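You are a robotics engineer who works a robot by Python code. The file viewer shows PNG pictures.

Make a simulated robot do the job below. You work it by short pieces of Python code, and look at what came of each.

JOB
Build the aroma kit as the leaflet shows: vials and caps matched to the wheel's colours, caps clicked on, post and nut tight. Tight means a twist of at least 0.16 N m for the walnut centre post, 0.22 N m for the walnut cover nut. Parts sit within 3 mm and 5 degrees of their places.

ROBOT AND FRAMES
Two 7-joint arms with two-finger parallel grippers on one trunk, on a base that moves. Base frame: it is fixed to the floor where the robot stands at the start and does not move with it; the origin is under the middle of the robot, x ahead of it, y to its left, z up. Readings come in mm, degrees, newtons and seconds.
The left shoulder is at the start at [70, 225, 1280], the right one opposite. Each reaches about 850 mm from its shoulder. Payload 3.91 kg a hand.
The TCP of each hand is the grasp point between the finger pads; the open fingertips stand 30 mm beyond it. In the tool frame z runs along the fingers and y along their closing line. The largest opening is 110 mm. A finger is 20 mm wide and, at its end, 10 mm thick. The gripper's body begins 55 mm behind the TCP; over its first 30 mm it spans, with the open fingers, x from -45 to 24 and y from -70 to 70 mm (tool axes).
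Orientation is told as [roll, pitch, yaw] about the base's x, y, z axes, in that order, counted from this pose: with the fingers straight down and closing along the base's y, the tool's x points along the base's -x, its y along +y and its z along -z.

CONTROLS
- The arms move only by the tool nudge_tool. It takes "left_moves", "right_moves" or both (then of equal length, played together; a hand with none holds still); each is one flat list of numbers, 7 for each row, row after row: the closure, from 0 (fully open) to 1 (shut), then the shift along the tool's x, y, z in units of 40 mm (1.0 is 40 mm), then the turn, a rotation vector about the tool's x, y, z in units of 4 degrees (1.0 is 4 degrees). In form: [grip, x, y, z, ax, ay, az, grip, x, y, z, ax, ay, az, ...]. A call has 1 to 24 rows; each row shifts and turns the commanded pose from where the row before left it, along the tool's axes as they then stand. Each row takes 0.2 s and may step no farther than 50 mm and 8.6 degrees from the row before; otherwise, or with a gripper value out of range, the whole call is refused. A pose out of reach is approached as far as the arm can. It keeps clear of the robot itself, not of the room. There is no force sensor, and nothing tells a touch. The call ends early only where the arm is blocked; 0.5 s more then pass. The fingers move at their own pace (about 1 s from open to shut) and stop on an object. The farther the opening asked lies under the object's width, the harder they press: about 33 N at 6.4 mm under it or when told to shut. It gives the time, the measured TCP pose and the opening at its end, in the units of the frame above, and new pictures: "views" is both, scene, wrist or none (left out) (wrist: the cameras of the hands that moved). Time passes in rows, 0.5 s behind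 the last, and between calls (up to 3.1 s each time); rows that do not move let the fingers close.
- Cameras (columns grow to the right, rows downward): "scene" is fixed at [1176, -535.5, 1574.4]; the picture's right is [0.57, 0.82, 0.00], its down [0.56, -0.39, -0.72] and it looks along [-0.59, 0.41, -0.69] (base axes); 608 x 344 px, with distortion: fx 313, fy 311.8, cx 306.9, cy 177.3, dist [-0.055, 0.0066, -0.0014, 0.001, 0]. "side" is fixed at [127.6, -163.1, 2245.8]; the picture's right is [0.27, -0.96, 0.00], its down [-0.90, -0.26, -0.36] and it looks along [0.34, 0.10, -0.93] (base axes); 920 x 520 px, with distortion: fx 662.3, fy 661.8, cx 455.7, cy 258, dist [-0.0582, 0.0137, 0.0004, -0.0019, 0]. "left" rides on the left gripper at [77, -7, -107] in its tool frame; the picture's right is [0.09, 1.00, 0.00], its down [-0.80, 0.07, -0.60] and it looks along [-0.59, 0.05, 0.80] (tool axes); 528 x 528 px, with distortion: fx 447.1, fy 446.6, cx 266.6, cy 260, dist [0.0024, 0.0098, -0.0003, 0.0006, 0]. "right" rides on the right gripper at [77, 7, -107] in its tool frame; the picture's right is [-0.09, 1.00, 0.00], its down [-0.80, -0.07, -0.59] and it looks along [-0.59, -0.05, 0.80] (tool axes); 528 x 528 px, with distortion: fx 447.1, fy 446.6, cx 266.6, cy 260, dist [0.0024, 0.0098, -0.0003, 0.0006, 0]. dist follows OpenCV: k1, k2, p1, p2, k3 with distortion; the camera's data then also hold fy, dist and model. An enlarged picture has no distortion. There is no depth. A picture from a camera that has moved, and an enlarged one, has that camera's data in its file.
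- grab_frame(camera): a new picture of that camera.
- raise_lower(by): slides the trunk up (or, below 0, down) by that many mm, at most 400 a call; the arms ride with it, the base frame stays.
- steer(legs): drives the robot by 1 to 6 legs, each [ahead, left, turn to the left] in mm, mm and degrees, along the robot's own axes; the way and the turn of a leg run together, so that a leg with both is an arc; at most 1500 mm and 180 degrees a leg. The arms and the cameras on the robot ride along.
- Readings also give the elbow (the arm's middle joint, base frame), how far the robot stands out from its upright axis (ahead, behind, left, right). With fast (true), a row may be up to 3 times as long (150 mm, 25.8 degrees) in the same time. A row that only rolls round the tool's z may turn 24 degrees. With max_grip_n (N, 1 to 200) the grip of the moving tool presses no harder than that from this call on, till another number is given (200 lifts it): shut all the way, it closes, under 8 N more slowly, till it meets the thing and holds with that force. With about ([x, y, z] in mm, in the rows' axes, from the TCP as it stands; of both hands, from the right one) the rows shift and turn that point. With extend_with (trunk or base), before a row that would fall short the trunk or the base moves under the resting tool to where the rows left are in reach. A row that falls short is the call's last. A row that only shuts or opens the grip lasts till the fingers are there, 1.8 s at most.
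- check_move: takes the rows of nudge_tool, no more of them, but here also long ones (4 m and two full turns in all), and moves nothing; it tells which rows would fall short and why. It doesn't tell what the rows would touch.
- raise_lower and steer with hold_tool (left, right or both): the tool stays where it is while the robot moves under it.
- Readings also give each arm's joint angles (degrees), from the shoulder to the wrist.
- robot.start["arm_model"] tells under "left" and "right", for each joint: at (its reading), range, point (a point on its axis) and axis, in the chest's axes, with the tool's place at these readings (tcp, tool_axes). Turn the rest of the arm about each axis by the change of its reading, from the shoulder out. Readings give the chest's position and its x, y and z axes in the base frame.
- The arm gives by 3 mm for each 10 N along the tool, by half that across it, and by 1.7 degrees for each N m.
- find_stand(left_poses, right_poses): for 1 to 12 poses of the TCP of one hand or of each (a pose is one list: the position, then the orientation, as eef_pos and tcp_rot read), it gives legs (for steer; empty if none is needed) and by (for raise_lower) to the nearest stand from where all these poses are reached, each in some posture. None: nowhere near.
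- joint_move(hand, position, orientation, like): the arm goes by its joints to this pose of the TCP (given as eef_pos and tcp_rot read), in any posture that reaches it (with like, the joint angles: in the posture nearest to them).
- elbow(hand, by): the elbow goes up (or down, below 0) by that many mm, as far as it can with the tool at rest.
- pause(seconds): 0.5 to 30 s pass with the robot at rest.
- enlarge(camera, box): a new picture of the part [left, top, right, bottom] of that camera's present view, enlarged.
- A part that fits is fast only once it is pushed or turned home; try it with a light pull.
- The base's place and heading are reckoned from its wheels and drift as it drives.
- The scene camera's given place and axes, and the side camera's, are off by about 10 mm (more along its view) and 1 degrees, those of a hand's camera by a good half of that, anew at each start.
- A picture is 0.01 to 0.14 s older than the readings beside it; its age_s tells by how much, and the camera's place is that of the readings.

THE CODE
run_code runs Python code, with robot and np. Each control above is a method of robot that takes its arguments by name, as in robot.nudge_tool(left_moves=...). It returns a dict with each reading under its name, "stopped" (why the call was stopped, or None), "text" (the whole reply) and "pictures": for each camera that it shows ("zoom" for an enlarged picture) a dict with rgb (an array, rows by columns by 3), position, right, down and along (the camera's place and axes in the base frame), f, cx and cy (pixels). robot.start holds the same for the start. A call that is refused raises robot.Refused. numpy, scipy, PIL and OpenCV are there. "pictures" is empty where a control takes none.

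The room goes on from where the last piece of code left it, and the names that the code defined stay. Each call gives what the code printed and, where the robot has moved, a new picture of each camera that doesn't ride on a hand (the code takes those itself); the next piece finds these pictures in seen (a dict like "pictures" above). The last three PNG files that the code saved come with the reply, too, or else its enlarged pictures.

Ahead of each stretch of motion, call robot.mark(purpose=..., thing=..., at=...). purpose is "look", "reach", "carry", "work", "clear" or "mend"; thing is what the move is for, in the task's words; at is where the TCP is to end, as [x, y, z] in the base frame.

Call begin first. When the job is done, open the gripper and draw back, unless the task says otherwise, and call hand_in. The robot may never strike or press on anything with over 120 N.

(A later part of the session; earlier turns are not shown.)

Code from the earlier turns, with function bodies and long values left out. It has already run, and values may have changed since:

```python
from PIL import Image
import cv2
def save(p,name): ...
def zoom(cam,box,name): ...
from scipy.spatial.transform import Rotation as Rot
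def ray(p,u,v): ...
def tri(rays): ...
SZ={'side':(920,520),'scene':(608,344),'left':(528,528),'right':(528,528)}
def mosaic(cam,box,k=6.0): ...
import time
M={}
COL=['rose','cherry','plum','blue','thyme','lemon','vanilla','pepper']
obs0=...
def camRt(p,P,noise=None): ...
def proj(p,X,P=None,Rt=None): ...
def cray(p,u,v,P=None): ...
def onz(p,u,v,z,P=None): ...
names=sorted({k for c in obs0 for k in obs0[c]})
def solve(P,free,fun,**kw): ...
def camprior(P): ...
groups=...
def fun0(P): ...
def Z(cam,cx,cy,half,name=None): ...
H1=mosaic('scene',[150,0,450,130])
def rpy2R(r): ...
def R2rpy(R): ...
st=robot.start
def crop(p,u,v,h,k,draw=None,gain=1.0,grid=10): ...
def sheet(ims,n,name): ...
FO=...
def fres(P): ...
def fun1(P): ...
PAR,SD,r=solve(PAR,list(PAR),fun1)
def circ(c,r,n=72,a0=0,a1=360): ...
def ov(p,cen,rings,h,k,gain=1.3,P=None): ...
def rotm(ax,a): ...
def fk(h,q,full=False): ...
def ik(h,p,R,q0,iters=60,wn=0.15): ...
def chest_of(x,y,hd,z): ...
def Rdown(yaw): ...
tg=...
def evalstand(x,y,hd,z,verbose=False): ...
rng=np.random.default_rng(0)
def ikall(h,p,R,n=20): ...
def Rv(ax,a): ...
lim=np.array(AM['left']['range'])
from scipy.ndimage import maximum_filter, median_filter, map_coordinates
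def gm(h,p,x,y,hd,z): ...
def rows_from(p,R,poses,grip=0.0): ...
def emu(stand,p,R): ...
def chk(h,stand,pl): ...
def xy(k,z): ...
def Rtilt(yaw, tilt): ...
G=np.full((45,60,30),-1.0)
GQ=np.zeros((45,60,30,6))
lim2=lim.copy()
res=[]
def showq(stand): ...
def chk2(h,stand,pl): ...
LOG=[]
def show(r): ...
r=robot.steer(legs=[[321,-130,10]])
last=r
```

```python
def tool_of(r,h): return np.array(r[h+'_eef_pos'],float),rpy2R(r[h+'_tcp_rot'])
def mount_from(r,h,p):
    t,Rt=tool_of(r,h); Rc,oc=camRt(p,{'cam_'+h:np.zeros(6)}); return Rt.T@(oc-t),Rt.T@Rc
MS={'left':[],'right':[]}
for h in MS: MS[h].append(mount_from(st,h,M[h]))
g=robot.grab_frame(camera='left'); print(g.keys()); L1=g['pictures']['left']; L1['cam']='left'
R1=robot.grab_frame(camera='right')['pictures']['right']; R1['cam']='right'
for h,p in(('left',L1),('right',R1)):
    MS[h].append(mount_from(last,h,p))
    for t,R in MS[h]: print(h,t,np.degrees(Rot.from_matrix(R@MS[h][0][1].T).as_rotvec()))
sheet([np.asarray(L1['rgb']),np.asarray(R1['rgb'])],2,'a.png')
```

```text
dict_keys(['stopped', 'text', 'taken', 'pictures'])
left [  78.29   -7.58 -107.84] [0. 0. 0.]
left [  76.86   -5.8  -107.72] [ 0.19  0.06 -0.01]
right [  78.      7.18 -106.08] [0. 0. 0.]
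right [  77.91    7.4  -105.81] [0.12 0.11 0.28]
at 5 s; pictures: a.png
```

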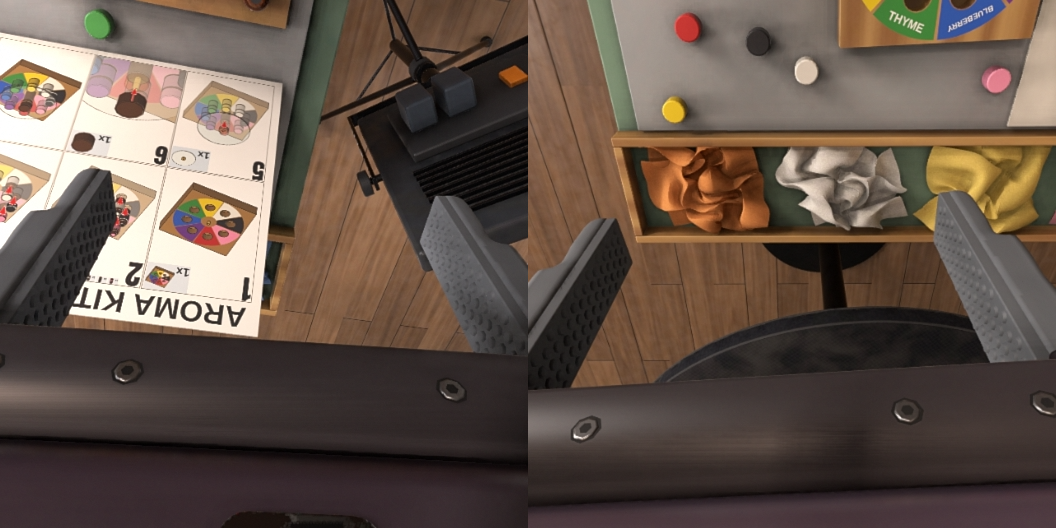

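```python
from scipy.ndimage import gaussian_filter1d
def camRt(p,P,noise=None):
    if '_R' not in p:
        R=np.stack([p['right'],p['down'],p['along']],1).astype(float); U,_,Vt=np.linalg.svd(R); p['_R']=U@Vt
    R=p['_R']; c=P['cam_'+p['cam']]
    o=np.array(p['position'],float)+R@c[:3]
    R=R@rv(c[3:])
    n=P.get('n_'+p['id']) if 'id' in p else None
    if n is not None: o=o+n[:3]; R=rv(n[3:])@R
    if p.get('odo'):
        Ro,to=odoRt(P); o=Ro@o+to; R=Ro@R
    return R,o
def rv(w):
    a=np.sqrt(w[0]**2+w[1]**2+w[2]**2)
    return np.eye(3) if a<1e-12 else rotm(np.asarray(w)/a,np.radians(a))
def odoRt(P):
    d=P['odo']; Ro=rv([0,0,d[2]]); c=np.array([700.,-50,0]); return Ro,c-Ro@c+[d[0],d[1],0]
PAR['odo']=np.zeros(3)
def find_edges(p,uv,n,s,sig=0.9,rel=0.45,minc=14,test=None):
    """profiles along n (from known side to other side); first strong edge"""
    ts=np.arange(-s-3,s+3.01,0.5); tg_=np.stack([-n[:,1],n[:,0]],1)
    img=np.asarray(p['rgb']); H,W=img.shape[:2]
    if '_f' not in p: p['_f']=img.astype(np.float32)
    pr=0
    for k in(-1,0,1):
        X=uv[:,None,:]+ts[None,:,None]*n[:,None,:]+k*tg_[:,None,:]
        pr=pr+cv2.remap(p['_f'],X[...,0].astype(np.float32),X[...,1].astype(np.float32),cv2.INTER_LINEAR)/3
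    ok=(X[...,0].min(1)>3)&(X[...,0].max(1)<W-4)&(X[...,1].min(1)>3)&(X[...,1].max(1)<H-4)&(pr.sum(2).min(1)>3)
    g=np.linalg.norm(gaussian_filter1d(pr,sig*2,axis=1,order=1),axis=2)*2
    off=np.zeros(len(uv)); c0=np.zeros((len(uv),3)); c1=c0.copy()
    for i in np.nonzero(ok)[0]:
        gi=g[i]; pk=[j for j in range(6,len(ts)-6) if gi[j]>gi[j-1] and gi[j]>=gi[j+1] and gi[j]*2.5*sig>minc]
        if test is not None: pk=[j for j in pk if test(pr[i,j-6],pr[i,j+5])]
        if not pk: ok[i]=False; continue
        mx=max(gi[j] for j in pk); j=[j for j in pk if gi[j]>=rel*mx][0]
        d=0.5*(gi[j-1]-gi[j+1])/(gi[j-1]-2*gi[j]+gi[j+1]); off[i]=ts[j]+0.5*d; c0[i]=pr[i,j-6]; c1[i]=pr[i,j+5]
    return uv+off[:,None]*n,ok,c0,c1
def hsv(c):
    c=np.asarray(c,float); mx,mn=c.max(),c.min()
    h=np.degrees(np.arctan2(np.sqrt(3)*(c[1]-c[2]),2*c[0]-c[1]-c[2]))%360
    return h,(mx-mn)/max(mx,1),mx
def iscol(name,c):
    h,s_,v=hsv(c)
    return {'rose':(h>315 and h<359 and .15<s_<.62 and v>70),'cherry':((h>345 or h<10) and s_>.55 and v>40),'plum':(262<h<320 and s_>.3),'blue':(205<h<245 and s_>.3),'thyme':(85<h<150 and s_>.3),'lemon':(36<h<60 and s_>.6 and v>70),'vanilla':(s_<.24 and v>105),'pepper':(s_<.35 and v<95),'wood':(15<h<40 and .3<s_<.8)}[name]
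def curve_meas(p,gen,tan,side,s,P=None,test=None,w=1.0,**kw):
    """gen(P)->Nx3 ; tan,side: Nx3 world tangents and directions to the other side"""
    P=P or PAR; Rt=camRt(p,P); X=gen(P); uv=proj(p,X,Rt=Rt)
    t=proj(p,X+tan*.1,Rt=Rt)-uv; sd=proj(p,X+side*.1,Rt=Rt)-uv
    n=np.stack([-t[:,1],t[:,0]],1); n/=np.linalg.norm(n,axis=1)[:,None]; n*=np.sign((n*sd).sum(1))[:,None]
    q,ok,c0,c1=find_edges(p,uv,n,s,test=test,**kw); ok&=((X-Rt[1])@Rt[0][:,2]>20)
    return dict(p=p,gen=gen,q=q[ok],n=n[ok],ok=ok,w=w)
def mres(m,P,Rt=None): return ((proj(m['p'],m['gen'](P)[m['ok']],P,Rt)-m['q'])*m['n']).sum(1)
def er(a): a=np.radians(a); return np.stack([np.cos(a),np.sin(a),0*a],-1)
# wheel: x,y,z,yaw (direction of the rose hole) ; wdim: ring, rim, hub, outer, half gap
PAR['wheel']=np.r_[PAR['hub'],165.0]; PAR['wdim']=np.array([60,14.8,22,98,1.1])
def hole(c,P=None):
    P=P or PAR; return P['wheel'][:3]+P['wdim'][0]*er(P['wheel'][3]-45*COL.index(c))
def wheel_meas(p,s,P=None,dens=1):
    P=P or PAR; out=[]
    for i,c in enumerate(COL):
        test=lambda a,b,c=c: iscol(c,a) and not iscol(c,b) and (iscol('wood',b) or np.abs(a-b).max()>0)
        a0=P['wheel'][3]-45*i
        th=np.linspace(0,360,24*dens,endpoint=False)
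        out.append(curve_meas(p,lambda Q,c=c,th=th:hole(c,Q)+Q['wdim'][1]*er(th),er(th+90),-er(th),s,P,test))
        th=np.linspace(-19,19,10*dens)
        out.append(curve_meas(p,lambda Q,i=i,th=th:Q['wheel'][:3]+Q['wdim'][3]*er(Q['wheel'][3]-45*i+th),er(a0+th+90),er(a0+th),s,P,test))
        th=np.linspace(-14,14,3*dens)
        out.append(curve_meas(p,lambda Q,i=i,th=th:Q['wheel'][:3]+Q['wdim'][2]*er(Q['wheel'][3]-45*i+th),er(a0+th+90),-er(a0+th),s,P,test))
        for sg in(-1,1):
            rr=np.linspace(26,94,8*dens)[:,None]; a=a0+sg*22.5
            out.append(curve_meas(p,lambda Q,i=i,sg=sg,rr=rr:Q['wheel'][:3]+rr*er(Q['wheel'][3]-45*i+sg*22.5)-sg*Q['wdim'][4]*er(Q['wheel'][3]-45*i+sg*22.5+90),er(a+0*rr[:,0]),sg*er(a+90+0*rr[:,0]),s,P,test))
    return [m for m in out if len(m['q'])]
def drawm(p,ms,u,v,h,k,P=None,gain=1.2):
    P=P or PAR
    return crop(p,u,v,h,k,[(proj(p,m['gen'](P),P),(0,255,255)) for m in ms if m['p'] is p]+[(np.tile(m['q'],(9,1)),(255,0,0)) for m in ms if m['p'] is p and len(m['q'])],gain=gain,grid=0)
ims=[]
for c in ('side','scene','right'):
    ms=wheel_meas(M[c],4); u,v=proj(M[c],PAR['hub'])[0]; ims.append(drawm(M[c],ms,u,v,300,1.5))
    for j in range(5): 
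        e=np.concatenate([mres(m,PAR) for m in wheel_meas(M[c],4)[j::5]]) ; print(c,j,len(e),np.median(e).round(2),e.std().round(2))
sheet(ims,2,'a.png')
```

```text
side 0 189 -0.05 0.99
side 1 80 2.6 0.41
side 2 24 -0.05 0.34
side 3 64 0.13 1.21
side 4 63 -0.23 1.09
scene 0 192 -0.49 1.3
scene 1 80 1.99 0.99
scene 2 24 -0.1 0.97
scene 3 64 0.26 1.41
scene 4 62 -0.39 1.26
right 0 42 -0.03 1.53
right 1 125 -0.06 1.39
right 2 50 1.8 1.44
right 3 31 0.69 1.34
right 4 48 -0.26 1.79
at 5 s; pictures: a.png
```

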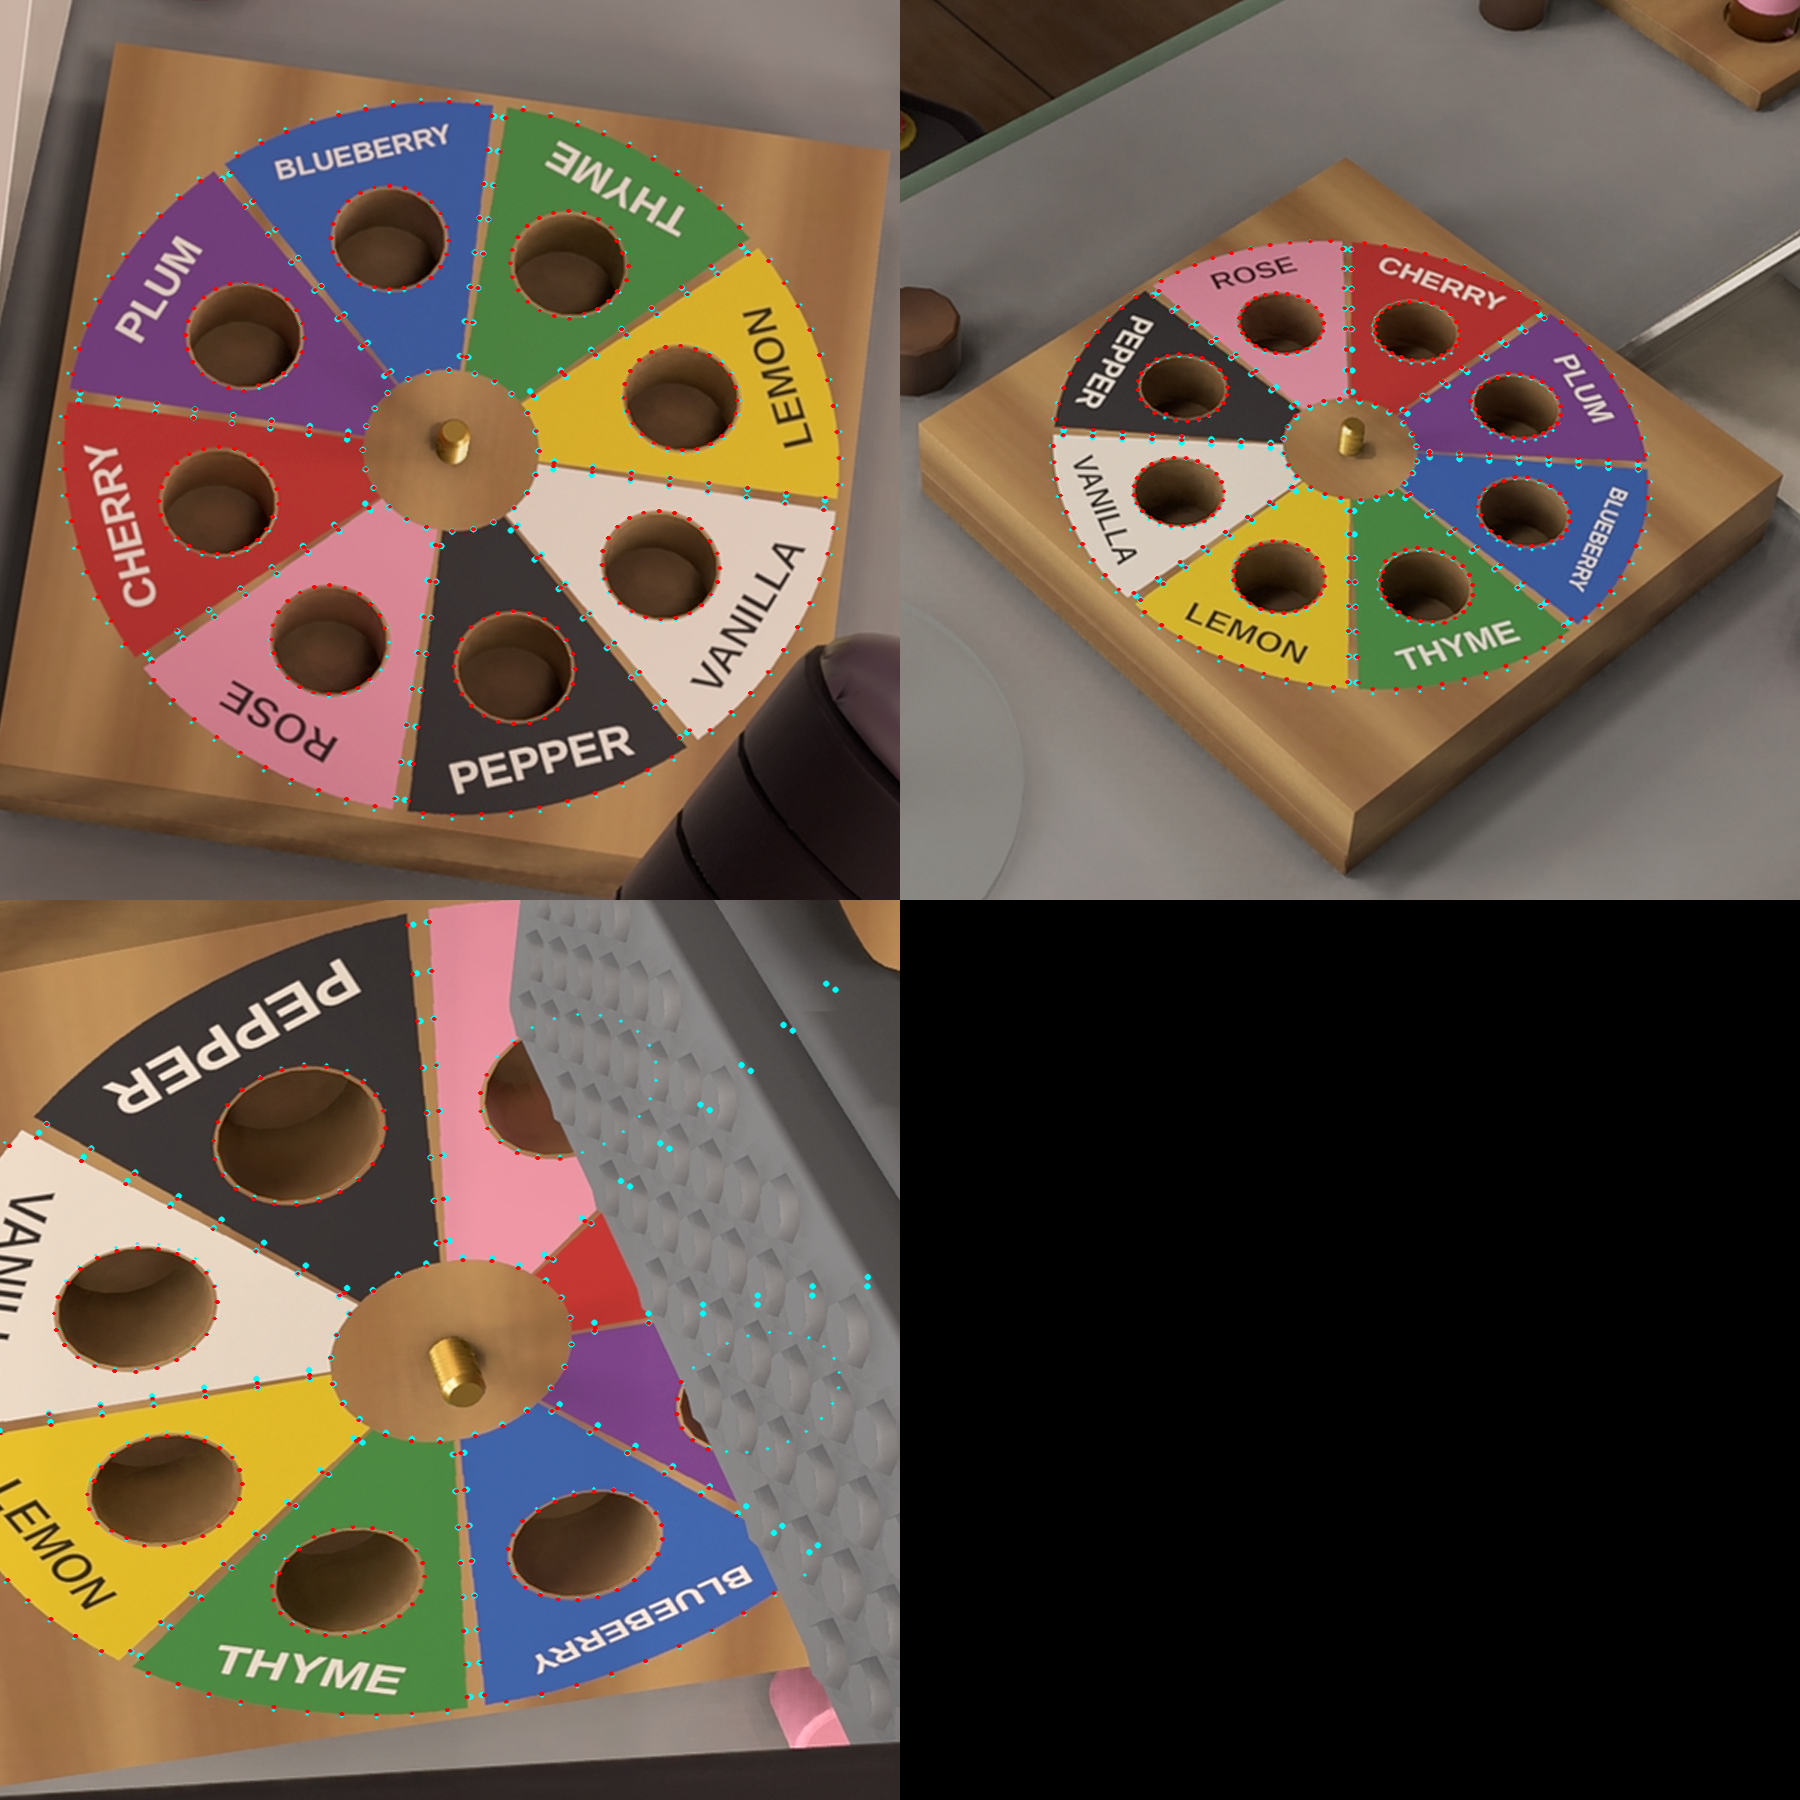

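```python
PAR['wdim']=np.array([60,14.8,22,97,1.0])
def wheel_meas(p,s,P=None,dens=1):
    P=P or PAR; out=[]
    for i,c in enumerate(COL):
        test=lambda a,b,c=c: iscol(c,a) and not iscol(c,b)
        a0=P['wheel'][3]-45*i
        th=np.linspace(0,360,24*dens,endpoint=False)
        out.append(curve_meas(p,lambda Q,c=c,th=th:hole(c,Q)+Q['wdim'][1]*er(th),er(th+90),-er(th),s,P,test))
        th=np.linspace(-19,19,10*dens)
        out.append(curve_meas(p,lambda Q,i=i,th=th:Q['wheel'][:3]+Q['wdim'][3]*er(Q['wheel'][3]-45*i+th),er(a0+th+90),er(a0+th),s,P,test))
        th=np.linspace(-14,14,3*dens)
        out.append(curve_meas(p,lambda Q,i=i,th=th:Q['wheel'][:3]+Q['wdim'][2]*er(Q['wheel'][3]-45*i+th),er(a0+th+90),-er(a0+th),s,P,test))
        for sg in(-1,1):
            rr=np.linspace(40,94,8*dens)[:,None]; a=a0+sg*21.5
            out.append(curve_meas(p,lambda Q,i=i,sg=sg,rr=rr:Q['wheel'][:3]+rr*er(Q['wheel'][3]-45*i+sg*(22.5-Q['wdim'][4])),er(a+0*rr[:,0]),sg*er(a+90+0*rr[:,0]),s,P,test))
    return [m for m in out if len(m['q'])]
def objR(k,P):
    t=P.get('t'+k); return np.eye(3) if t is None else rv([t[0],t[1],0])
def place(k,L,P): return P[k]+L@objR(k,P).T
EZ=np.array([0,0,1.])
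PAR['vdim']=np.array([5.8,13.4,13.,41.])
def viewang(p,k,P):
    o=objR(k,P).T@(camRt(p,P)[1]-P[k]); return np.degrees(np.arctan2(o[1],o[0])),np.hypot(o[0],o[1])
def vial_meas(p,c,s,P=None,k=None,parts='dtbs',dens=1):
    P=P or PAR; k=k or 'v_'+c; out=[]; R=objR(k,P)
    test=lambda a,b: iscol(c,a) and not iscol(c,b)
    if c in('cherry','pepper'): test=lambda a,b: iscol(c,a) and np.abs(a-b).max()>12
    av,d=viewang(p,k,P); half=np.degrees(np.arccos(min(1,P['vdim'][1]/d)))
    if 'd' in parts:
        th=np.linspace(0,360,20*dens,endpoint=False)
        out.append(curve_meas(p,lambda Q,th=th:place(k,Q['vdim'][0]*er(th),Q),er(th+90)@R.T,er(th)@R.T,s,P,test,minc=9))
    th=av+np.linspace(-half+18,half-18,16*dens)
    if 't' in parts: out.append(curve_meas(p,lambda Q,th=th:place(k,Q['vdim'][1]*er(th)-Q['vdim'][2]*EZ,Q),er(th+90)@R.T,np.tile(R[:,2],(len(th),1)),s,P,test,minc=9))
    if 'b' in parts: out.append(curve_meas(p,lambda Q,th=th:place(k,Q['vdim'][1]*er(th)-Q['vdim'][3]*EZ,Q),er(th+90)@R.T,-np.tile(R[:,2],(len(th),1)),s,P,test,minc=9))
    if 's' in parts:
        for sg in(-1,1):
            zz=np.linspace(18,38,6*dens)[:,None]; a=av+sg*half+0*zz[:,0]
            out.append(curve_meas(p,lambda Q,a=a,zz=zz:place(k,Q['vdim'][1]*er(a)-zz*EZ,Q),np.tile(R[:,2],(len(a),1)),er(a)@R.T,s,P,test,minc=9))
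    return [m for m in out if len(m['q'])]
PAR['cdim']=np.array([13.,18.,1.5])
def cap_prof(Q):
    R,H,b=Q['cdim']; return np.array([[R-b,0],[R-.3*b,-.3*b],[R,-b],[R,-H+.5],[R-.5,-H]])
def sil_meas(p,k,prof,s,P=None,test=None,N=48,sel=None,**kw):
    P=P or PAR; pr=prof(P); th=np.arange(0,360,2.); Rt=camRt(p,P)
    I,J=np.meshgrid(np.arange(len(pr)),np.arange(len(th)),indexing='ij'); I,J=I.ravel(),J.ravel(); E=er(th)
    X=place(k,pr[I,0:1]*E[J]+pr[I,1:2]*EZ,P)
    if ((X-Rt[1])@Rt[0][:,2]).min()<20: return []
    uv=proj(p,X,Rt=Rt)
    hi=cv2.convexHull(uv.astype(np.float32),returnPoints=False)[:,0]; a,b=hi,np.roll(hi,-1)
    L=np.linalg.norm(uv[b]-uv[a],axis=1); cs=np.r_[0,np.cumsum(L)]; t=(np.arange(N)+.5)/N*cs[-1]; e=np.searchsorted(cs,t)-1; f=((t-cs[e])/L[e])[:,None]; a,b=a[e],b[e]
    def gen(Q):
        pr=prof(Q); return place(k,(1-f)*(pr[I[a],0:1]*E[J[a]]+pr[I[a],1:2]*EZ)+f*(pr[I[b],0:1]*E[J[b]]+pr[I[b],1:2]*EZ),Q)
    tt=uv[b]-uv[a]; n=np.stack([-tt[:,1],tt[:,0]],1); n/=np.linalg.norm(n,axis=1)[:,None]; u0=proj(p,gen(P),Rt=Rt); n*=np.sign((n*(u0-uv.mean(0))).sum(1))[:,None]
    q,ok,c0,c1=find_edges(p,u0,n,s,test=test,**kw)
    if sel is not None: ok&=sel(gen(P),u0,n)
    return [dict(p=p,gen=gen,q=q[ok],n=n[ok],ok=ok,w=1.0)] if ok.sum() else []
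def cap_meas(p,c,s,P=None,k=None,**kw):
    test=(lambda a,b: iscol(c,a) and not iscol(c,b)) if c not in('vanilla','pepper') else (lambda a,b: a.mean()>b.mean()+15 and a.mean()>90) if c=='vanilla' else (lambda a,b: a.mean()<b.mean()-15 and iscol(c,a))
    return sil_meas(p,k or 'c_'+c,cap_prof,s,P,test,rel=.9,**kw)
for c in COL: PAR['tv_'+c]=np.zeros(2)
M['left']['id']=M['leftF']['id']='L0'; M['right']['id']='R0'; PAR['n_L0']=np.zeros(6); PAR['n_R0']=np.zeros(6)
M['L1']=mosaic('left',[0,0,330,345],3); M['R1']=mosaic('right',[0,0,528,176],3)
for k in('L1','R1'): M[k]['odo']=True; M[k]['id']=k; PAR['n_'+k]=np.zeros(6)
H3=mosaic('scene',[275,85,385,150])
pts=np.array([PAR[k] for k in names])
ims=[]
for k in('L1','R1'):
    im=np.ascontiguousarray(M[k]['rgb']).copy()
    for n_,q in zip(names,proj(M[k],pts)):
        if 0<q[0]<2000 and 0<q[1]<2000: cv2.circle(im,tuple(q.round().astype(int).tolist()),2,(0,255,255),-1); cv2.putText(im,n_,tuple((q+[5,-5]).round().astype(int).tolist()),0,.4,(0,255,255))
    Image.fromarray(im).save(k+'.png')
save(H3,'c.png')
```

```text
at 5 s; pictures: L1.png, R1.png, c.png
```

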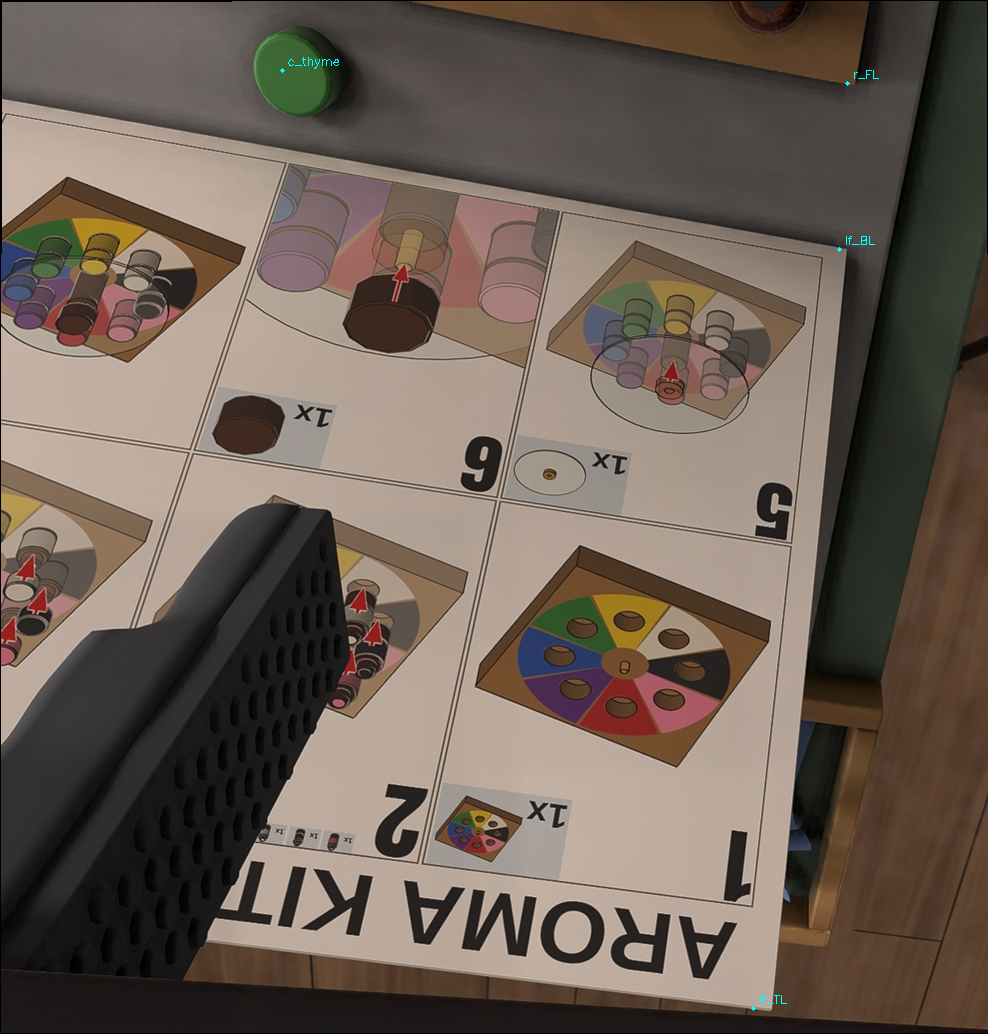

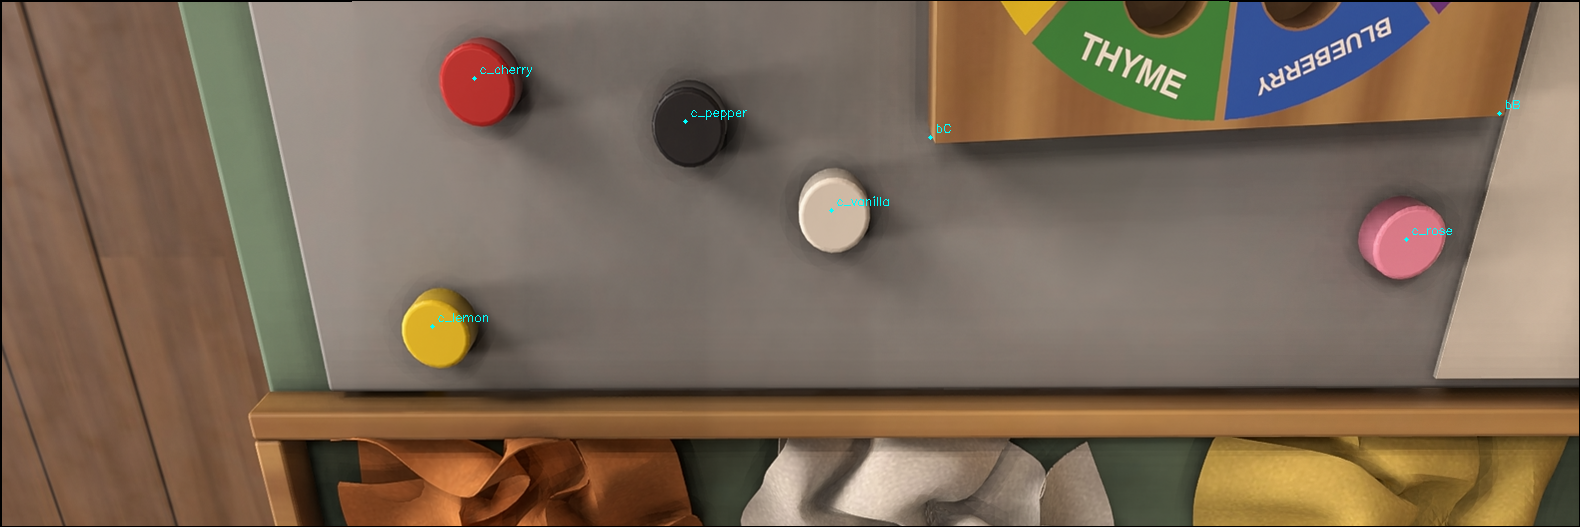

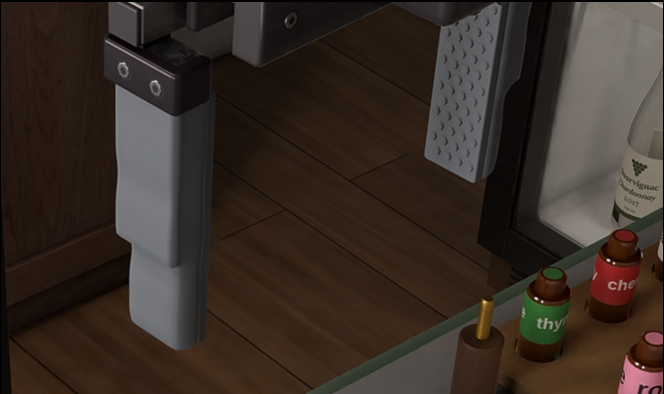

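```python
RM0={h:MS[h][0][1] for h in MS}; NOM={'left':np.array([77,-7,-107.]),'right':np.array([77,7,-107.])}
for h in MS: PAR['mt_'+h]=np.r_[NOM[h],0,0,0]
def mount(h,P): m=P['mt_'+h]; return m[:3],RM0[h]@rv(m[3:])
def truetool(p,P=None):
    P=P or PAR; R,o=camRt(p,P); tm,Rm=mount(p['cam'],P); Rt=R@Rm.T; return o-Rt@tm,Rt
def rot2v(R): return np.degrees(Rot.from_matrix(R).as_rotvec())
def w_of(t,R,P):
    Ro,to=odoRt(P); return Ro@t+to,Ro@R
VIEWS={'L0':(M['left'],st),'R0':(M['right'],st),'L1':(M['L1'],last),'R1':(M['R1'],last)}
FO2=[({'left':'L0','right':'R0'}[h],p,sy,sx,uv) for h,p,sy,sx,uv in FO]+[('R1',H3,1,1,(425,157.5)),('R1',H3,1,-1,(475,183))]
PT={c:{k:v for k,v in obs0[c].items() if not k.startswith(('h_','c_','v_','hub','m_'))} for c in obs0}
PT['L1']=dict(r_FL=(855.5,86),lf_BL=(846.5,249),lf_TL=(771,1008)); PT['R1']=dict(bC=(935,142),bB=(1502,115.5))
PT['side']['m_R']=obs0['side']['m_R']
del PT['side']['m_R']
SN=np.array([.4,.4,.4,.07,.07,.07])
def base_res(P):
    r=[camprior(P),P['odo']/[6,6,.5],(P['fing']-[10,.5,30])/[1,.5,.5]]
    for h in MS:
        tm,Rm=mount(h,P); c=P['cam_'+h]; r.append((tm-Rm@rv(c[3:]).T@c[:3]-NOM[h])/.35)
    TT={}
    for k,(p,rd) in VIEWS.items():
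        h=p['cam']; t,Rt=TT[k]=truetool(p,P); t2,R2=tool_of(rd,h)
        if p.get('odo'): t2,R2=w_of(t2,R2,P)
        r+= [(t-t2)/.8,rot2v(Rt@R2.T)/.13,P['n_'+k]/SN]
    for k,p,sy,sx,uv in FO2:
        t,Rt=TT[k]; h=VIEWS[k][0]['cam']; w=VIEWS[k][1][h+'_width']; w=110 if w>109 else w
        X=t+Rt@np.array([sx*P['fing'][0],sy*(w/2+P['fing'][1]),P['fing'][2]])
        r.append((proj(p,X,P)[0]-uv)/(1.2 if p['cam']==h else 0.8))
    for c in PT:
        ks=list(PT[c]); r.append(((proj(M[c],np.array([P[k] for k in ks]),P)-np.array([PT[c][k] for k in ks]))/1.2).ravel())
    for g in groups[1:3]+groups[4:]:
        z=np.array([P[k][2] for k in g]); r.append((z-z.mean())/0.05)
    r.append(np.array([P[k][2]-P['wheel'][2] for k in('bA','bB','bC','bD')])/.3)
    r.append(np.concatenate([P['tv_'+c] for c in COL])/.3); r.append([(P['cdim'][2]-1.5)/.3])
    return np.concatenate(r)
def edge_res(ms,P,sig=1.2):
    cache={}; r=[]
    for m in ms:
        i=id(m['p'])
        if i not in cache: cache[i]=camRt(m['p'],P)
        e=mres(m,P,cache[i])*m['w']; r.append(np.sign(e)*np.sqrt(np.log1p((e/.8)**2))*.8/sig)
    return np.concatenate(r)
def static_meas(s):
    ms=[]
    for c in('side','scene','right','R1'): ms+=wheel_meas(M[c],s)
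    for c,cs in dict(side=COL,scene=COL,left=['blue','plum','pepper']).items():
        for k in cs: ms+=vial_meas(M[c],k,min(s,3),parts='dtb')
    for c,cs in dict(side=[k for k in COL if k!='plum'],scene=COL,right=['blue','plum','cherry','pepper'],R1=['cherry','pepper','vanilla','lemon','rose'],L1=['thyme']).items():
        for k in cs: ms+=cap_meas(M[c],k,s)
    return ms
free=['cam_'+c for c in SZ]+['odo','fing','mt_left','mt_right','wheel','wdim','vdim','cdim']+['n_'+k for k in VIEWS]+sorted({k for c in PT for k in PT[c]})+[a+c for a in('v_','tv_','c_') for c in COL]
t0=time.time()
PAR,SD,r=solve(PAR,['odo','mt_left','mt_right']+['n_'+k for k in VIEWS],base_res)
for s_ in(5,3):
    ms=static_meas(s_)
    PAR,SD,r=solve(PAR,free,lambda P:np.r_[base_res(P),edge_res(ms,P)],max_nfev=7); print(r.cost,len(r.fun),time.time()-t0)
for k in free: print(k,PAR[k],SD[k])
for c in('side','scene','right','R1','left','L1'):
    e=np.concatenate([mres(m,PAR) for m in ms if m['p'] is M[c]]); print(c,len(e),np.median(np.abs(e)).round(2),e.std().round(2))
```

```text
236.40954176767303 3375 34.944573640823364
205.6672271703838 3418 70.58915448188782
cam_side [-3.58  9.08  7.62  0.48  0.   -0.6 ] [0.98 1.01 1.25 0.04 0.04 0.05]
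cam_scene [ 5.9   5.76 22.08 -0.71  0.53 -1.51] [1.02 0.76 1.08 0.03 0.04 0.04]
cam_left [-1.65  0.02 -2.43  0.23 -0.24  0.06] [0.47 0.52 0.58 0.09 0.1  0.08]
cam_right [ 5.49 -4.72 -3.84  0.97  0.06  0.01] [0.38 0.46 0.54 0.06 0.06 0.06]
odo [-1.04 -1.56 -0.23] [0.64 0.59 0.07]
fing [10.    0.88 29.92] [0.05 0.1  0.49]
mt_left [  78.43   -8.69 -109.31    0.27   -0.28   -0.01] [0.31 0.38 0.6  0.11 0.12 0.06]
mt_right [  82.78   13.07 -106.9     1.12   -0.07    0.12] [0.26 0.27 0.55 0.09 0.09 0.05]
wheel [719.62 -96.29 865.33 165.15] [0.48 0.48 0.68 0.05]
wdim [60.03 14.79 22.02 97.01  1.03] [0.07 0.03 0.06 0.11 0.02]
vdim [ 5.81 13.5  14.29 42.93] [0.03 0.07 0.14 0.15]
cdim [13.38 18.09  1.27] [0.03 0.22 0.25]
n_L0 [ 0.29  0.3  -0.19 -0.   -0.01  0.02] [0.35 0.35 0.32 0.06 0.06 0.06]
n_R0 [ 0.05 -0.26 -0.07 -0.03  0.04 -0.02] [0.35 0.34 0.28 0.05 0.06 0.06]
n_L1 [-0.02 -0.43 -0.25 -0.    0.02 -0.03] [0.35 0.35 0.33 0.06 0.06 0.06]
n_R1 [ 0.13  0.26  0.58  0.03 -0.01  0.03] [0.35 0.35 0.29 0.05 0.06 0.06]
bA [607.19 -10.57 865.12] [0.48 0.5  0.73]
bB [805.49  15.66 865.06] [0.58 0.61 0.73]
bC [ 831.76 -182.44  865.05] [0.65 0.61 0.72]
bD [ 634.02 -208.63  865.08] [0.59 0.55 0.73]
knob [ 708.5  -311.26  847.06] [0.67 0.62 0.86]
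lf_BL [677.84 443.03 836.58] [0.74 0.73 1.11]
lf_BR [717.14  24.34 836.58] [0.76 0.68 1.11]
lf_TL [ 828.11  456.5  1095.88] [0.69 0.74 0.7 ]
lf_TR [ 867.52   38.68 1095.89] [0.65 0.67 0.7 ]
nut [ 581.25 -179.57  852.12] [0.58 0.53 0.94]
post [546.55 124.87 910.85] [0.56 0.61 1.03]
r_FL [621.61 429.8  839.8 ] [0.6  0.67 0.82]
r_FR [645.76 165.5  839.79] [0.59 0.64 0.82]
r_NL [482.55 416.9  839.8 ] [0.56 0.62 0.82]
r_NR [507.22 151.86 839.79] [0.61 0.63 0.82]
studtop [719.32 -96.58 876.31] [0.61 0.55 0.84]
v_rose [612.84 197.67 897.2 ] [0.42 0.48 0.67]
v_cherry [527.2  255.15 897.21] [0.42 0.48 0.67]
v_plum [600.92 327.19 897.19] [0.46 0.55 0.67]
v_blue [515.29 384.6  897.22] [0.45 0.53 0.66]
v_thyme [533.17 190.4  897.21] [0.4  0.45 0.67]
v_lemon [606.85 262.43 897.2 ] [0.44 0.51 0.67]
v_vanilla [521.22 319.89 897.21] [0.44 0.51 0.67]
v_pepper [594.89 391.95 897.21] [0.49 0.57 0.67]
tv_rose [-0.05 -0.  ] [0.22 0.22]
tv_cherry [-0.05  0.06] [0.22 0.23]
tv_plum [-0.04  0.05] [0.18 0.18]
tv_blue [-0.06  0.08] [0.16 0.16]
tv_thyme [-0.03  0.03] [0.22 0.22]
tv_lemon [-0.04 -0.06] [0.22 0.22]
tv_vanilla [-0.07 -0.01] [0.22 0.24]
tv_pepper [0.03 0.03] [0.2 0.2]
c_rose [853.63   5.76 848.84] [0.56 0.56 0.72]
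c_cherry [ 830.76 -347.36  848.82] [0.67 0.64 0.72]
c_plum [ 597.55 -321.23  848.84] [0.53 0.55 0.72]
c_blue [ 589.09 -392.36  848.83] [0.57 0.59 0.72]
c_thyme [668.62 236.09 848.84] [0.46 0.53 0.72]
c_lemon [ 921.91 -368.34  848.84] [0.75 0.7  0.72]
c_vanilla [ 863.35 -214.83  848.84] [0.63 0.6  0.72]
c_pepper [ 837.9  -270.97  848.83] [0.64 0.61 0.72]
side 1091 0.15 0.53
scene 1170 0.16 0.58
right 477 0.18 0.57
R1 264 0.18 0.78
left 142 0.11 0.23
L1 31 0.4 0.7
at 5 s; pictures: none, as the robot has not moved
```

```python
def rep_of(t,R,P=None):
    Ro,to=odoRt(P or PAR); return Ro.T@(np.array(t,float)-to),Ro.T@R
def chest(rd): return np.array(rd['chest position']),np.array(rd['chest axes']).T
def ik_rep(h,p,R,q0,rd=None,wn=.15):
    c,Rc=chest(rd or last); return ik(h,Rc.T@(p-c),Rc.T@R,q0,120,wn)
def jpath(h,q1,rd=None):
    rd=rd or last; c,Rc=chest(rd); q0=np.array(rd[h+'_joint angles'])
    for f in np.linspace(0,1,9):
        t,Rt,pts,_=fk(h,q0+f*(q1-q0),True); print((c+Rc@t).round(0),R2rpy(Rc@Rt).round(0),'elbow',(c+Rc@pts[3]).round(0))
for q0 in ([55,60,-100,100,-55,-20,50],[20,60,-60,100,-60,-30,50]):
    p,R=rep_of(xy('v_lemon',965),Rdown(-60)); qL,e,mg=ik_rep('left',p,R,q0,wn=.02); print(qL,e,mg); jpath('left',qL)
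for q0 in ([20,50,-70,110,-55,-40,50],[50,55,-100,110,-55,-30,50]):
    p,R=rep_of(xy('c_blue',940),Rdown(110)); qR,e,mg=ik_rep('right',p,R,q0,wn=.02); print(qR,e,mg); jpath('right',qR)
```

```text
[ 57.34  70.68 -92.26 111.88 -62.11 -21.54  55.93] 1.0368835710035154e-13 21.891262234533762
[ 617.  413. 1270.] [-0. -0. 10.] elbow [ 331.  373. 1602.]
[ 597.  435. 1230.] [-2. -2.  8.] elbow [ 308.  392. 1569.]
[ 583.  439. 1182.] [-3. -3.  4.] elbow [ 295.  408. 1532.]
[ 576.  428. 1133.] [-4. -3. -2.] elbow [ 292.  420. 1493.]
[ 576.  403. 1085.] [ -5.  -3. -10.] elbow [ 299.  428. 1455.]
[ 581.  369. 1043.] [ -5.  -4. -20.] elbow [ 315.  433. 1421.]
[ 589.  331. 1009.] [ -5.  -3. -32.] elbow [ 339.  434. 1392.]
[598. 295. 983.] [ -3.  -2. -45.] elbow [ 370.  431. 1370.]
[607. 264. 965.] [ -0.  -0. -60.] elbow [ 405.  425. 1356.]
[ 32.41  69.04 -62.61 110.83 -69.44 -26.3   51.98] 2.5713366425073426e-13 14.561565902665194
[ 617.  413. 1270.] [-0. -0. 10.] elbow [ 331.  373. 1602.]
[ 604.  430. 1230.] [-1. -2.  6.] elbow [ 317.  394. 1569.]
[ 593.  435. 1186.] [-1. -2.  1.] elbow [ 308.  410. 1533.]
[ 587.  428. 1140.] [-1. -2. -6.] elbow [ 306.  422. 1495.]
[ 584.  410. 1095.] [ -2.  -2. -14.] elbow [ 310.  430. 1456.]
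[ 586.  382. 1053.] [ -2.  -1. -23.] elbow [ 320.  434. 1418.]
[ 590.  347. 1017.] [ -2.  -1. -34.] elbow [ 335.  433. 1382.]
[598. 307. 987.] [ -1.  -1. -46.] elbow [ 356.  428. 1350.]
[607. 264. 965.] [ -0.  -0. -60.] elbow [ 381.  418. 1321.]
[ 15.11  87.78 -71.09 124.62 -40.35 -30.02  12.26] 2.610062188710814e-13 19.37799896433755
[ 827. -236. 1281.] [-0. -0. 10.] elbow [ 616. -434. 1627.]
[ 845. -323. 1260.] [-3. -4. 18.] elbow [ 591. -473. 1619.]
[ 840. -399. 1228.] [-6. -6. 27.] elbow [ 566. -509. 1602.]
[ 817. -456. 1183.] [-9. -5. 36.] elbow [ 543. -541. 1578.]
[ 780. -488. 1130.] [-9. -2. 47.] elbow [ 524. -566. 1547.]
[ 737. -493. 1072.] [-8.  0. 60.] elbow [ 510. -585. 1511.]
[ 690. -475. 1018.] [-5.  2. 75.] elbow [ 502. -597. 1472.]
[ 641. -438.  973.] [-2.  1. 91.] elbow [ 500. -601. 1432.]
[ 591. -391.  940.] [  0.   0. 110.] elbow [ 505. -599. 1393.]
[ 40.17  87.85 -96.63 124.67 -39.65 -29.77  12.76] 1.364541959302675e-13 19.325095109186833
[ 827. -236. 1281.] [-0. -0. 10.] elbow [ 616. -434. 1627.]
[ 847. -340. 1269.] [-4. -5. 16.] elbow [ 580. -476. 1624.]
[ 838. -430. 1241.] [-8. -7. 23.] elbow [ 546. -514. 1610.]
[ 808. -492. 1196.] [-10.  -6.  31.] elbow [ 517. -547. 1584.]
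[ 767. -521. 1137.] [-10.  -3.  41.] elbow [ 495. -573. 1549.]
[ 723. -516. 1073.] [-8. -1. 54.] elbow [ 483. -591. 1509.]
[ 679. -484. 1015.] [-5.  0. 70.] elbow [ 481. -601. 1468.]
[ 635. -438.  970.] [-2.  0. 89.] elbow [ 490. -603. 1429.]
[ 591. -391.  940.] [  0.   0. 110.] elbow [ 509. -598. 1396.]
at 5 s; pictures: none, as the robot has not moved
```

```python
def family(h,p,R,q0,rd=None,n=14,step=9):
    c,Rc=chest(rd or last); p_,R_=Rc.T@(p-c),Rc.T@R; out=[]
    q0,e,mg=ik(h,p_,R_,q0,80,0)
    for sg in(-1,1):
        q=q0.copy(); prev=None; lst=[]
        for i in range(n):
            t,Rt,pts,axs=fk(h,q,True); J=np.r_[np.cross(axs,t-pts).T,200*axs.T]; nv=np.linalg.svd(J)[2][-1]
            nv=nv*(sg*np.sign(nv[0]) if prev is None else np.sign(nv@prev)); prev=nv
            q,e,mg=ik(h,p_,R_,q+nv*step,15,0)
            if e>1 or mg<.5: break
            lst.append((q.copy(),mg,(c+Rc@fk(h,q,True)[2][3])))
        out=lst[::-1] if sg<0 else out+lst
    return out
for h,k,z,y,q0 in [('left','v_lemon',965,-60,[55,60,-100,100,-55,-20,50]),('right','c_blue',940,110,[0,55,-45,120,-55,-50,10]),('right','c_plum',940,150,[0,55,-45,120,-55,-50,10])]:
    print(h,k)
    for q,mg,el in family(h,*rep_of(xy(k,z),Rdown(y)),q0,step=14,n=9): print('  ',q.round(0),round(mg),el.round(0))
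```

```text
left v_lemon
   [ 11.  62. -35. 109. -79. -33.  47.] 5 [ 355.  398. 1274.]
   [ 18.  65. -45. 110. -75. -30.  49.] 9 [ 365.  408. 1294.]
   [ 26.  68. -55. 110. -72. -28.  51.] 12 [ 374.  414. 1310.]
   [ 35.  69. -65. 111. -69. -26.  52.] 15 [ 383.  419. 1324.]
   [ 43.  70. -76. 111. -66. -24.  54.] 18 [ 392.  422. 1337.]
   [ 52.  71. -86. 112. -64. -22.  55.] 20 [ 400.  424. 1349.]
   [  70.   70. -107.  112.  -59.  -19.   58.] 25 [ 417.  426. 1373.]
   [  78.   69. -117.  113.  -56.  -18.   60.] 28 [ 428.  425. 1386.]
   [  86.   66. -127.  113.  -52.  -16.   62.] 20 [ 440.  424. 1400.]
   [  94.   63. -137.  114.  -48.  -14.   64.] 10 [ 455.  420. 1416.]
right c_blue
   [-41.  29.  21. 120. -83. -55. -18.] 1 [ 312. -482. 1211.]
   [-43.  38.  17. 121. -76. -50. -14.] 8 [ 328. -519. 1238.]
   [-46.  47.  13. 122. -70. -45.  -9.] 14 [ 350. -550. 1267.]
   [-47.  57.   9. 123. -63. -41.  -4.] 19 [ 379. -575. 1297.]
   [-48.  66.   4. 123. -57. -37.   0.] 18 [ 413. -592. 1327.]
   [-47.  75.  -2. 124. -50. -34.   5.] 19 [ 447. -600. 1354.]
   [-43.  81.  -9. 124. -46. -32.   8.] 20 [ 472. -602. 1372.]
   [-34.  85. -19. 124. -44. -31.  10.] 20 [ 487. -601. 1381.]
   [-25.  86. -29. 124. -42. -31.  11.] 20 [ 494. -601. 1386.]
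   [ -6.  87. -50. 125. -41. -30.  12.] 19 [ 501. -600. 1390.]
   [  4.  88. -60. 125. -41. -30.  12.] 19 [ 503. -599. 1392.]
   [ 14.  88. -70. 125. -40. -30.  12.] 19 [ 505. -599. 1393.]
   [ 23.  88. -80. 125. -40. -30.  12.] 19 [ 506. -599. 1394.]
   [ 33.  88. -90. 125. -40. -30.  13.] 19 [ 508. -599. 1395.]
   [  43.   88. -100.  125.  -40.  -30.   13.] 19 [ 509. -598. 1396.]
   [  53.   88. -110.  125.  -39.  -30.   13.] 19 [ 511. -598. 1397.]
   [  63.   88. -120.  125.  -39.  -30.   13.] 19 [ 513. -597. 1398.]
   [  72.   87. -130.  125.  -39.  -29.   14.] 17 [ 515. -597. 1400.]
right c_plum
   [-29.  43.  -3. 122. -80. -55. -35.] 4 [ 386. -523. 1218.]
   [-26.  51. -10. 123. -74. -51. -31.] 10 [ 413. -547. 1241.]
   [-22.  59. -18. 123. -69. -47. -27.] 15 [ 441. -563. 1263.]
   [-16.  64. -27. 124. -65. -45. -24.] 19 [ 465. -573. 1282.]
   [ -8.  68. -37. 124. -62. -43. -21.] 20 [ 485. -578. 1298.]
   [  9.  73. -57. 125. -57. -40. -17.] 19 [ 515. -580. 1320.]
   [ 18.  74. -68. 125. -55. -39. -16.] 19 [ 526. -579. 1328.]
   [ 28.  75. -78. 125. -53. -38. -14.] 19 [ 537. -578. 1336.]
   [ 37.  75. -88. 125. -52. -37. -13.] 19 [ 547. -576. 1343.]
   [ 46.  74. -98. 125. -50. -36. -12.] 19 [ 557. -574. 1350.]
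   [  55.   74. -109.  125.  -48.  -35.  -10.] 19 [ 567. -571. 1358.]
   [  64.   72. -119.  126.  -46.  -35.   -9.] 18 [ 579. -567. 1366.]
   [  73.   70. -129.  126.  -44.  -34.   -7.] 18 [ 593. -561. 1375.]
   [  81.   67. -139.  126.  -41.  -32.   -5.] 8 [ 609. -552. 1387.]
at 5 s; pictures: none, as the robot has not moved
```

```python
def fl(a): return [float(x) for x in a]
p,R=rep_of(xy('c_blue',945),Rdown(110)); qR,e,mg=ik_rep('right',p,R,[-46,55,10,122,-65,-42,-5],wn=0); print(qR,e,mg); jpath('right',qR)
robot.mark(purpose='reach',thing='blue cap',at=fl(p))
r=robot.joint_move(hand='right',position=fl(p),orientation=fl(R2rpy(R)),like=fl(qR)); LOG.append(r); show(r); print(p,R2rpy(R))
CMD={'right':(p,R)}
p,R=rep_of(xy('v_lemon',965),Rdown(-60))
robot.mark(purpose='reach',thing='lemon vial',at=fl(p))
r=robot.joint_move(hand='left',position=fl(p),orientation=fl(R2rpy(R)),like=[52,70,-86,112,-63,-22,55]); LOG.append(r); show(r); print(p,R2rpy(R))
CMD['left']=(p,R); last=r
NV=[1]
def view(h,box=None,k=2.0):
    """picture of a hand camera at rest, registered with the last readings"""
    if box is None: box=[0,0,528,350] if h=='left' else [0,0,528,385]
    p=mosaic(h,box,k); NV[0]+=1; p['id']=h[0].upper()+str(NV[0]); p['odo']=True; PAR['n_'+p['id']]=np.zeros(6); M[p['id']]=p; p['rd']={k_:v for k_,v in last.items() if k_ not in('pictures',)}
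    t,Rt=truetool(p); t2,R2=w_of(*tool_of(last,h),PAR); tc,Rc=w_of(*CMD[h],PAR)
    print(p['id'],'cam-tool',t,R2rpy(Rt),'| read-cam',t2-t,rot2v(R2@Rt.T),'| cam-cmd',t-tc,rot2v(Rt@Rc.T),'w',last[h+'_width'])
    return p
pl=view('left'); pr=view('right'); save(pl,'a.png'); save(pr,'b.png')
```

```text
[-47.43  54.96  10.55 123.25 -65.75 -41.75  -4.33] 2.730178501958458e-13 18.252244660594627
[ 827. -236. 1281.] [-0. -0. 10.] elbow [ 616. -434. 1627.]
[ 838. -286. 1246.] [ 1. -4. 22.] elbow [ 611. -484. 1592.]
[ 835. -333. 1202.] [ 0. -7. 34.] elbow [ 597. -527. 1550.]
[ 818. -373. 1153.] [-2. -8. 46.] elbow [ 574. -562. 1505.]
[ 788. -402. 1103.] [-4. -7. 58.] elbow [ 544. -586. 1457.]
[ 746. -419. 1053.] [-5. -4. 70.] elbow [ 507. -600. 1410.]
[ 698. -423. 1009.] [-5. -2. 83.] elbow [ 464. -602. 1366.]
[ 645. -413.  972.] [-3. -0. 96.] elbow [ 419. -592. 1326.]
[ 591. -391.  945.] [  0.   0. 110.] elbow [ 372. -571. 1292.]
{'stopped': None, 't': 9.6, 'left_eef_pos': [623.4, 413.3, 1267.4], 'left_tcp_rot': [-0.1, 0.0, 10.3], 'left_width': 110.1, 'left_joint angles': [0.0, 128.0, -7.3, 111.6, -67.7, 32.4, 115.7], 'left_elbow': [335.8, 372.4, 1603.6], 'right_eef_pos': [591.9, -391.8, 945.5], 'right_tcp_rot': [0.0, -0.1, 110.3], 'right_width': 109.9, 'right_joint angles': [-48.7, 54.7, 11.6, 123.9, -65.4, -41.7, -4.8], 'right_elbow': [370.1, -571.8, 1292.4], 'trunk travel left (down, up)': [-915.0, 25.0], 'robot x, y, heading': [328.5, -98.0, 10.2], 'stands out': [429.0, 265.0, 538.0, 550.0], 'chest position': [332.9, -98.1, 1418.9], 'chest axes': [[0.9839, 0.1789, -0.0018], [-0.1789, 0.9839, -0.0002], [0.0017, 0.0005, 1.0]]}
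[ 591.47 -391.23  945.  ] [  0.     0.   110.23]
{'stopped': None, 't': 13.0, 'left_eef_pos': [607.0, 264.6, 965.3], 'left_tcp_rot': [-0.2, 0.1, -59.8], 'left_width': 110.1, 'left_joint angles': [49.9, 71.4, -83.4, 112.5, -64.2, -22.9, 54.9], 'left_elbow': [394.9, 422.6, 1348.8], 'right_eef_pos': [591.8, -391.9, 945.2], 'right_tcp_rot': [0.0, -0.1, 110.3], 'right_width': 109.9, 'right_joint angles': [-48.8, 54.7, 11.6, 123.9, -65.3, -41.7, -4.8], 'right_elbow': [370.1, -571.8, 1292.4], 'trunk travel left (down, up)': [-915.0, 25.0], 'robot x, y, heading': [328.5, -98.0, 10.2], 'stands out': [413.0, 265.0, 572.0, 551.0], 'chest position': [333.1, -98.3, 1418.7], 'chest axes': [[0.9839, 0.1789, -0.0019], [-0.1789, 0.9839, 0.0], [0.0019, 0.0003, 1.0]]}
[606.66 263.63 965.  ] [  0.     0.   -59.77]
L2 cam-tool [605.85 262.48 964.52] [ -0.1    0.17 -60.04] | read-cam [1.34 0.92 0.78] [-0.11  0.06  0.01] | cam-cmd [-0.99  0.05 -0.48] [ 0.1   0.17 -0.04] w 110.1
R3 cam-tool [ 589.25 -392.02  945.19] [ -0.07  -0.13 110.12] | read-cam [ 0.17 -1.02  0.01] [-0.05  0.05 -0.04] | cam-cmd [0.16 0.35 0.19] [ 0.15 -0.02  0.12] w 109.9
at 13 s; pictures: scene, side, a.png, b.png
```

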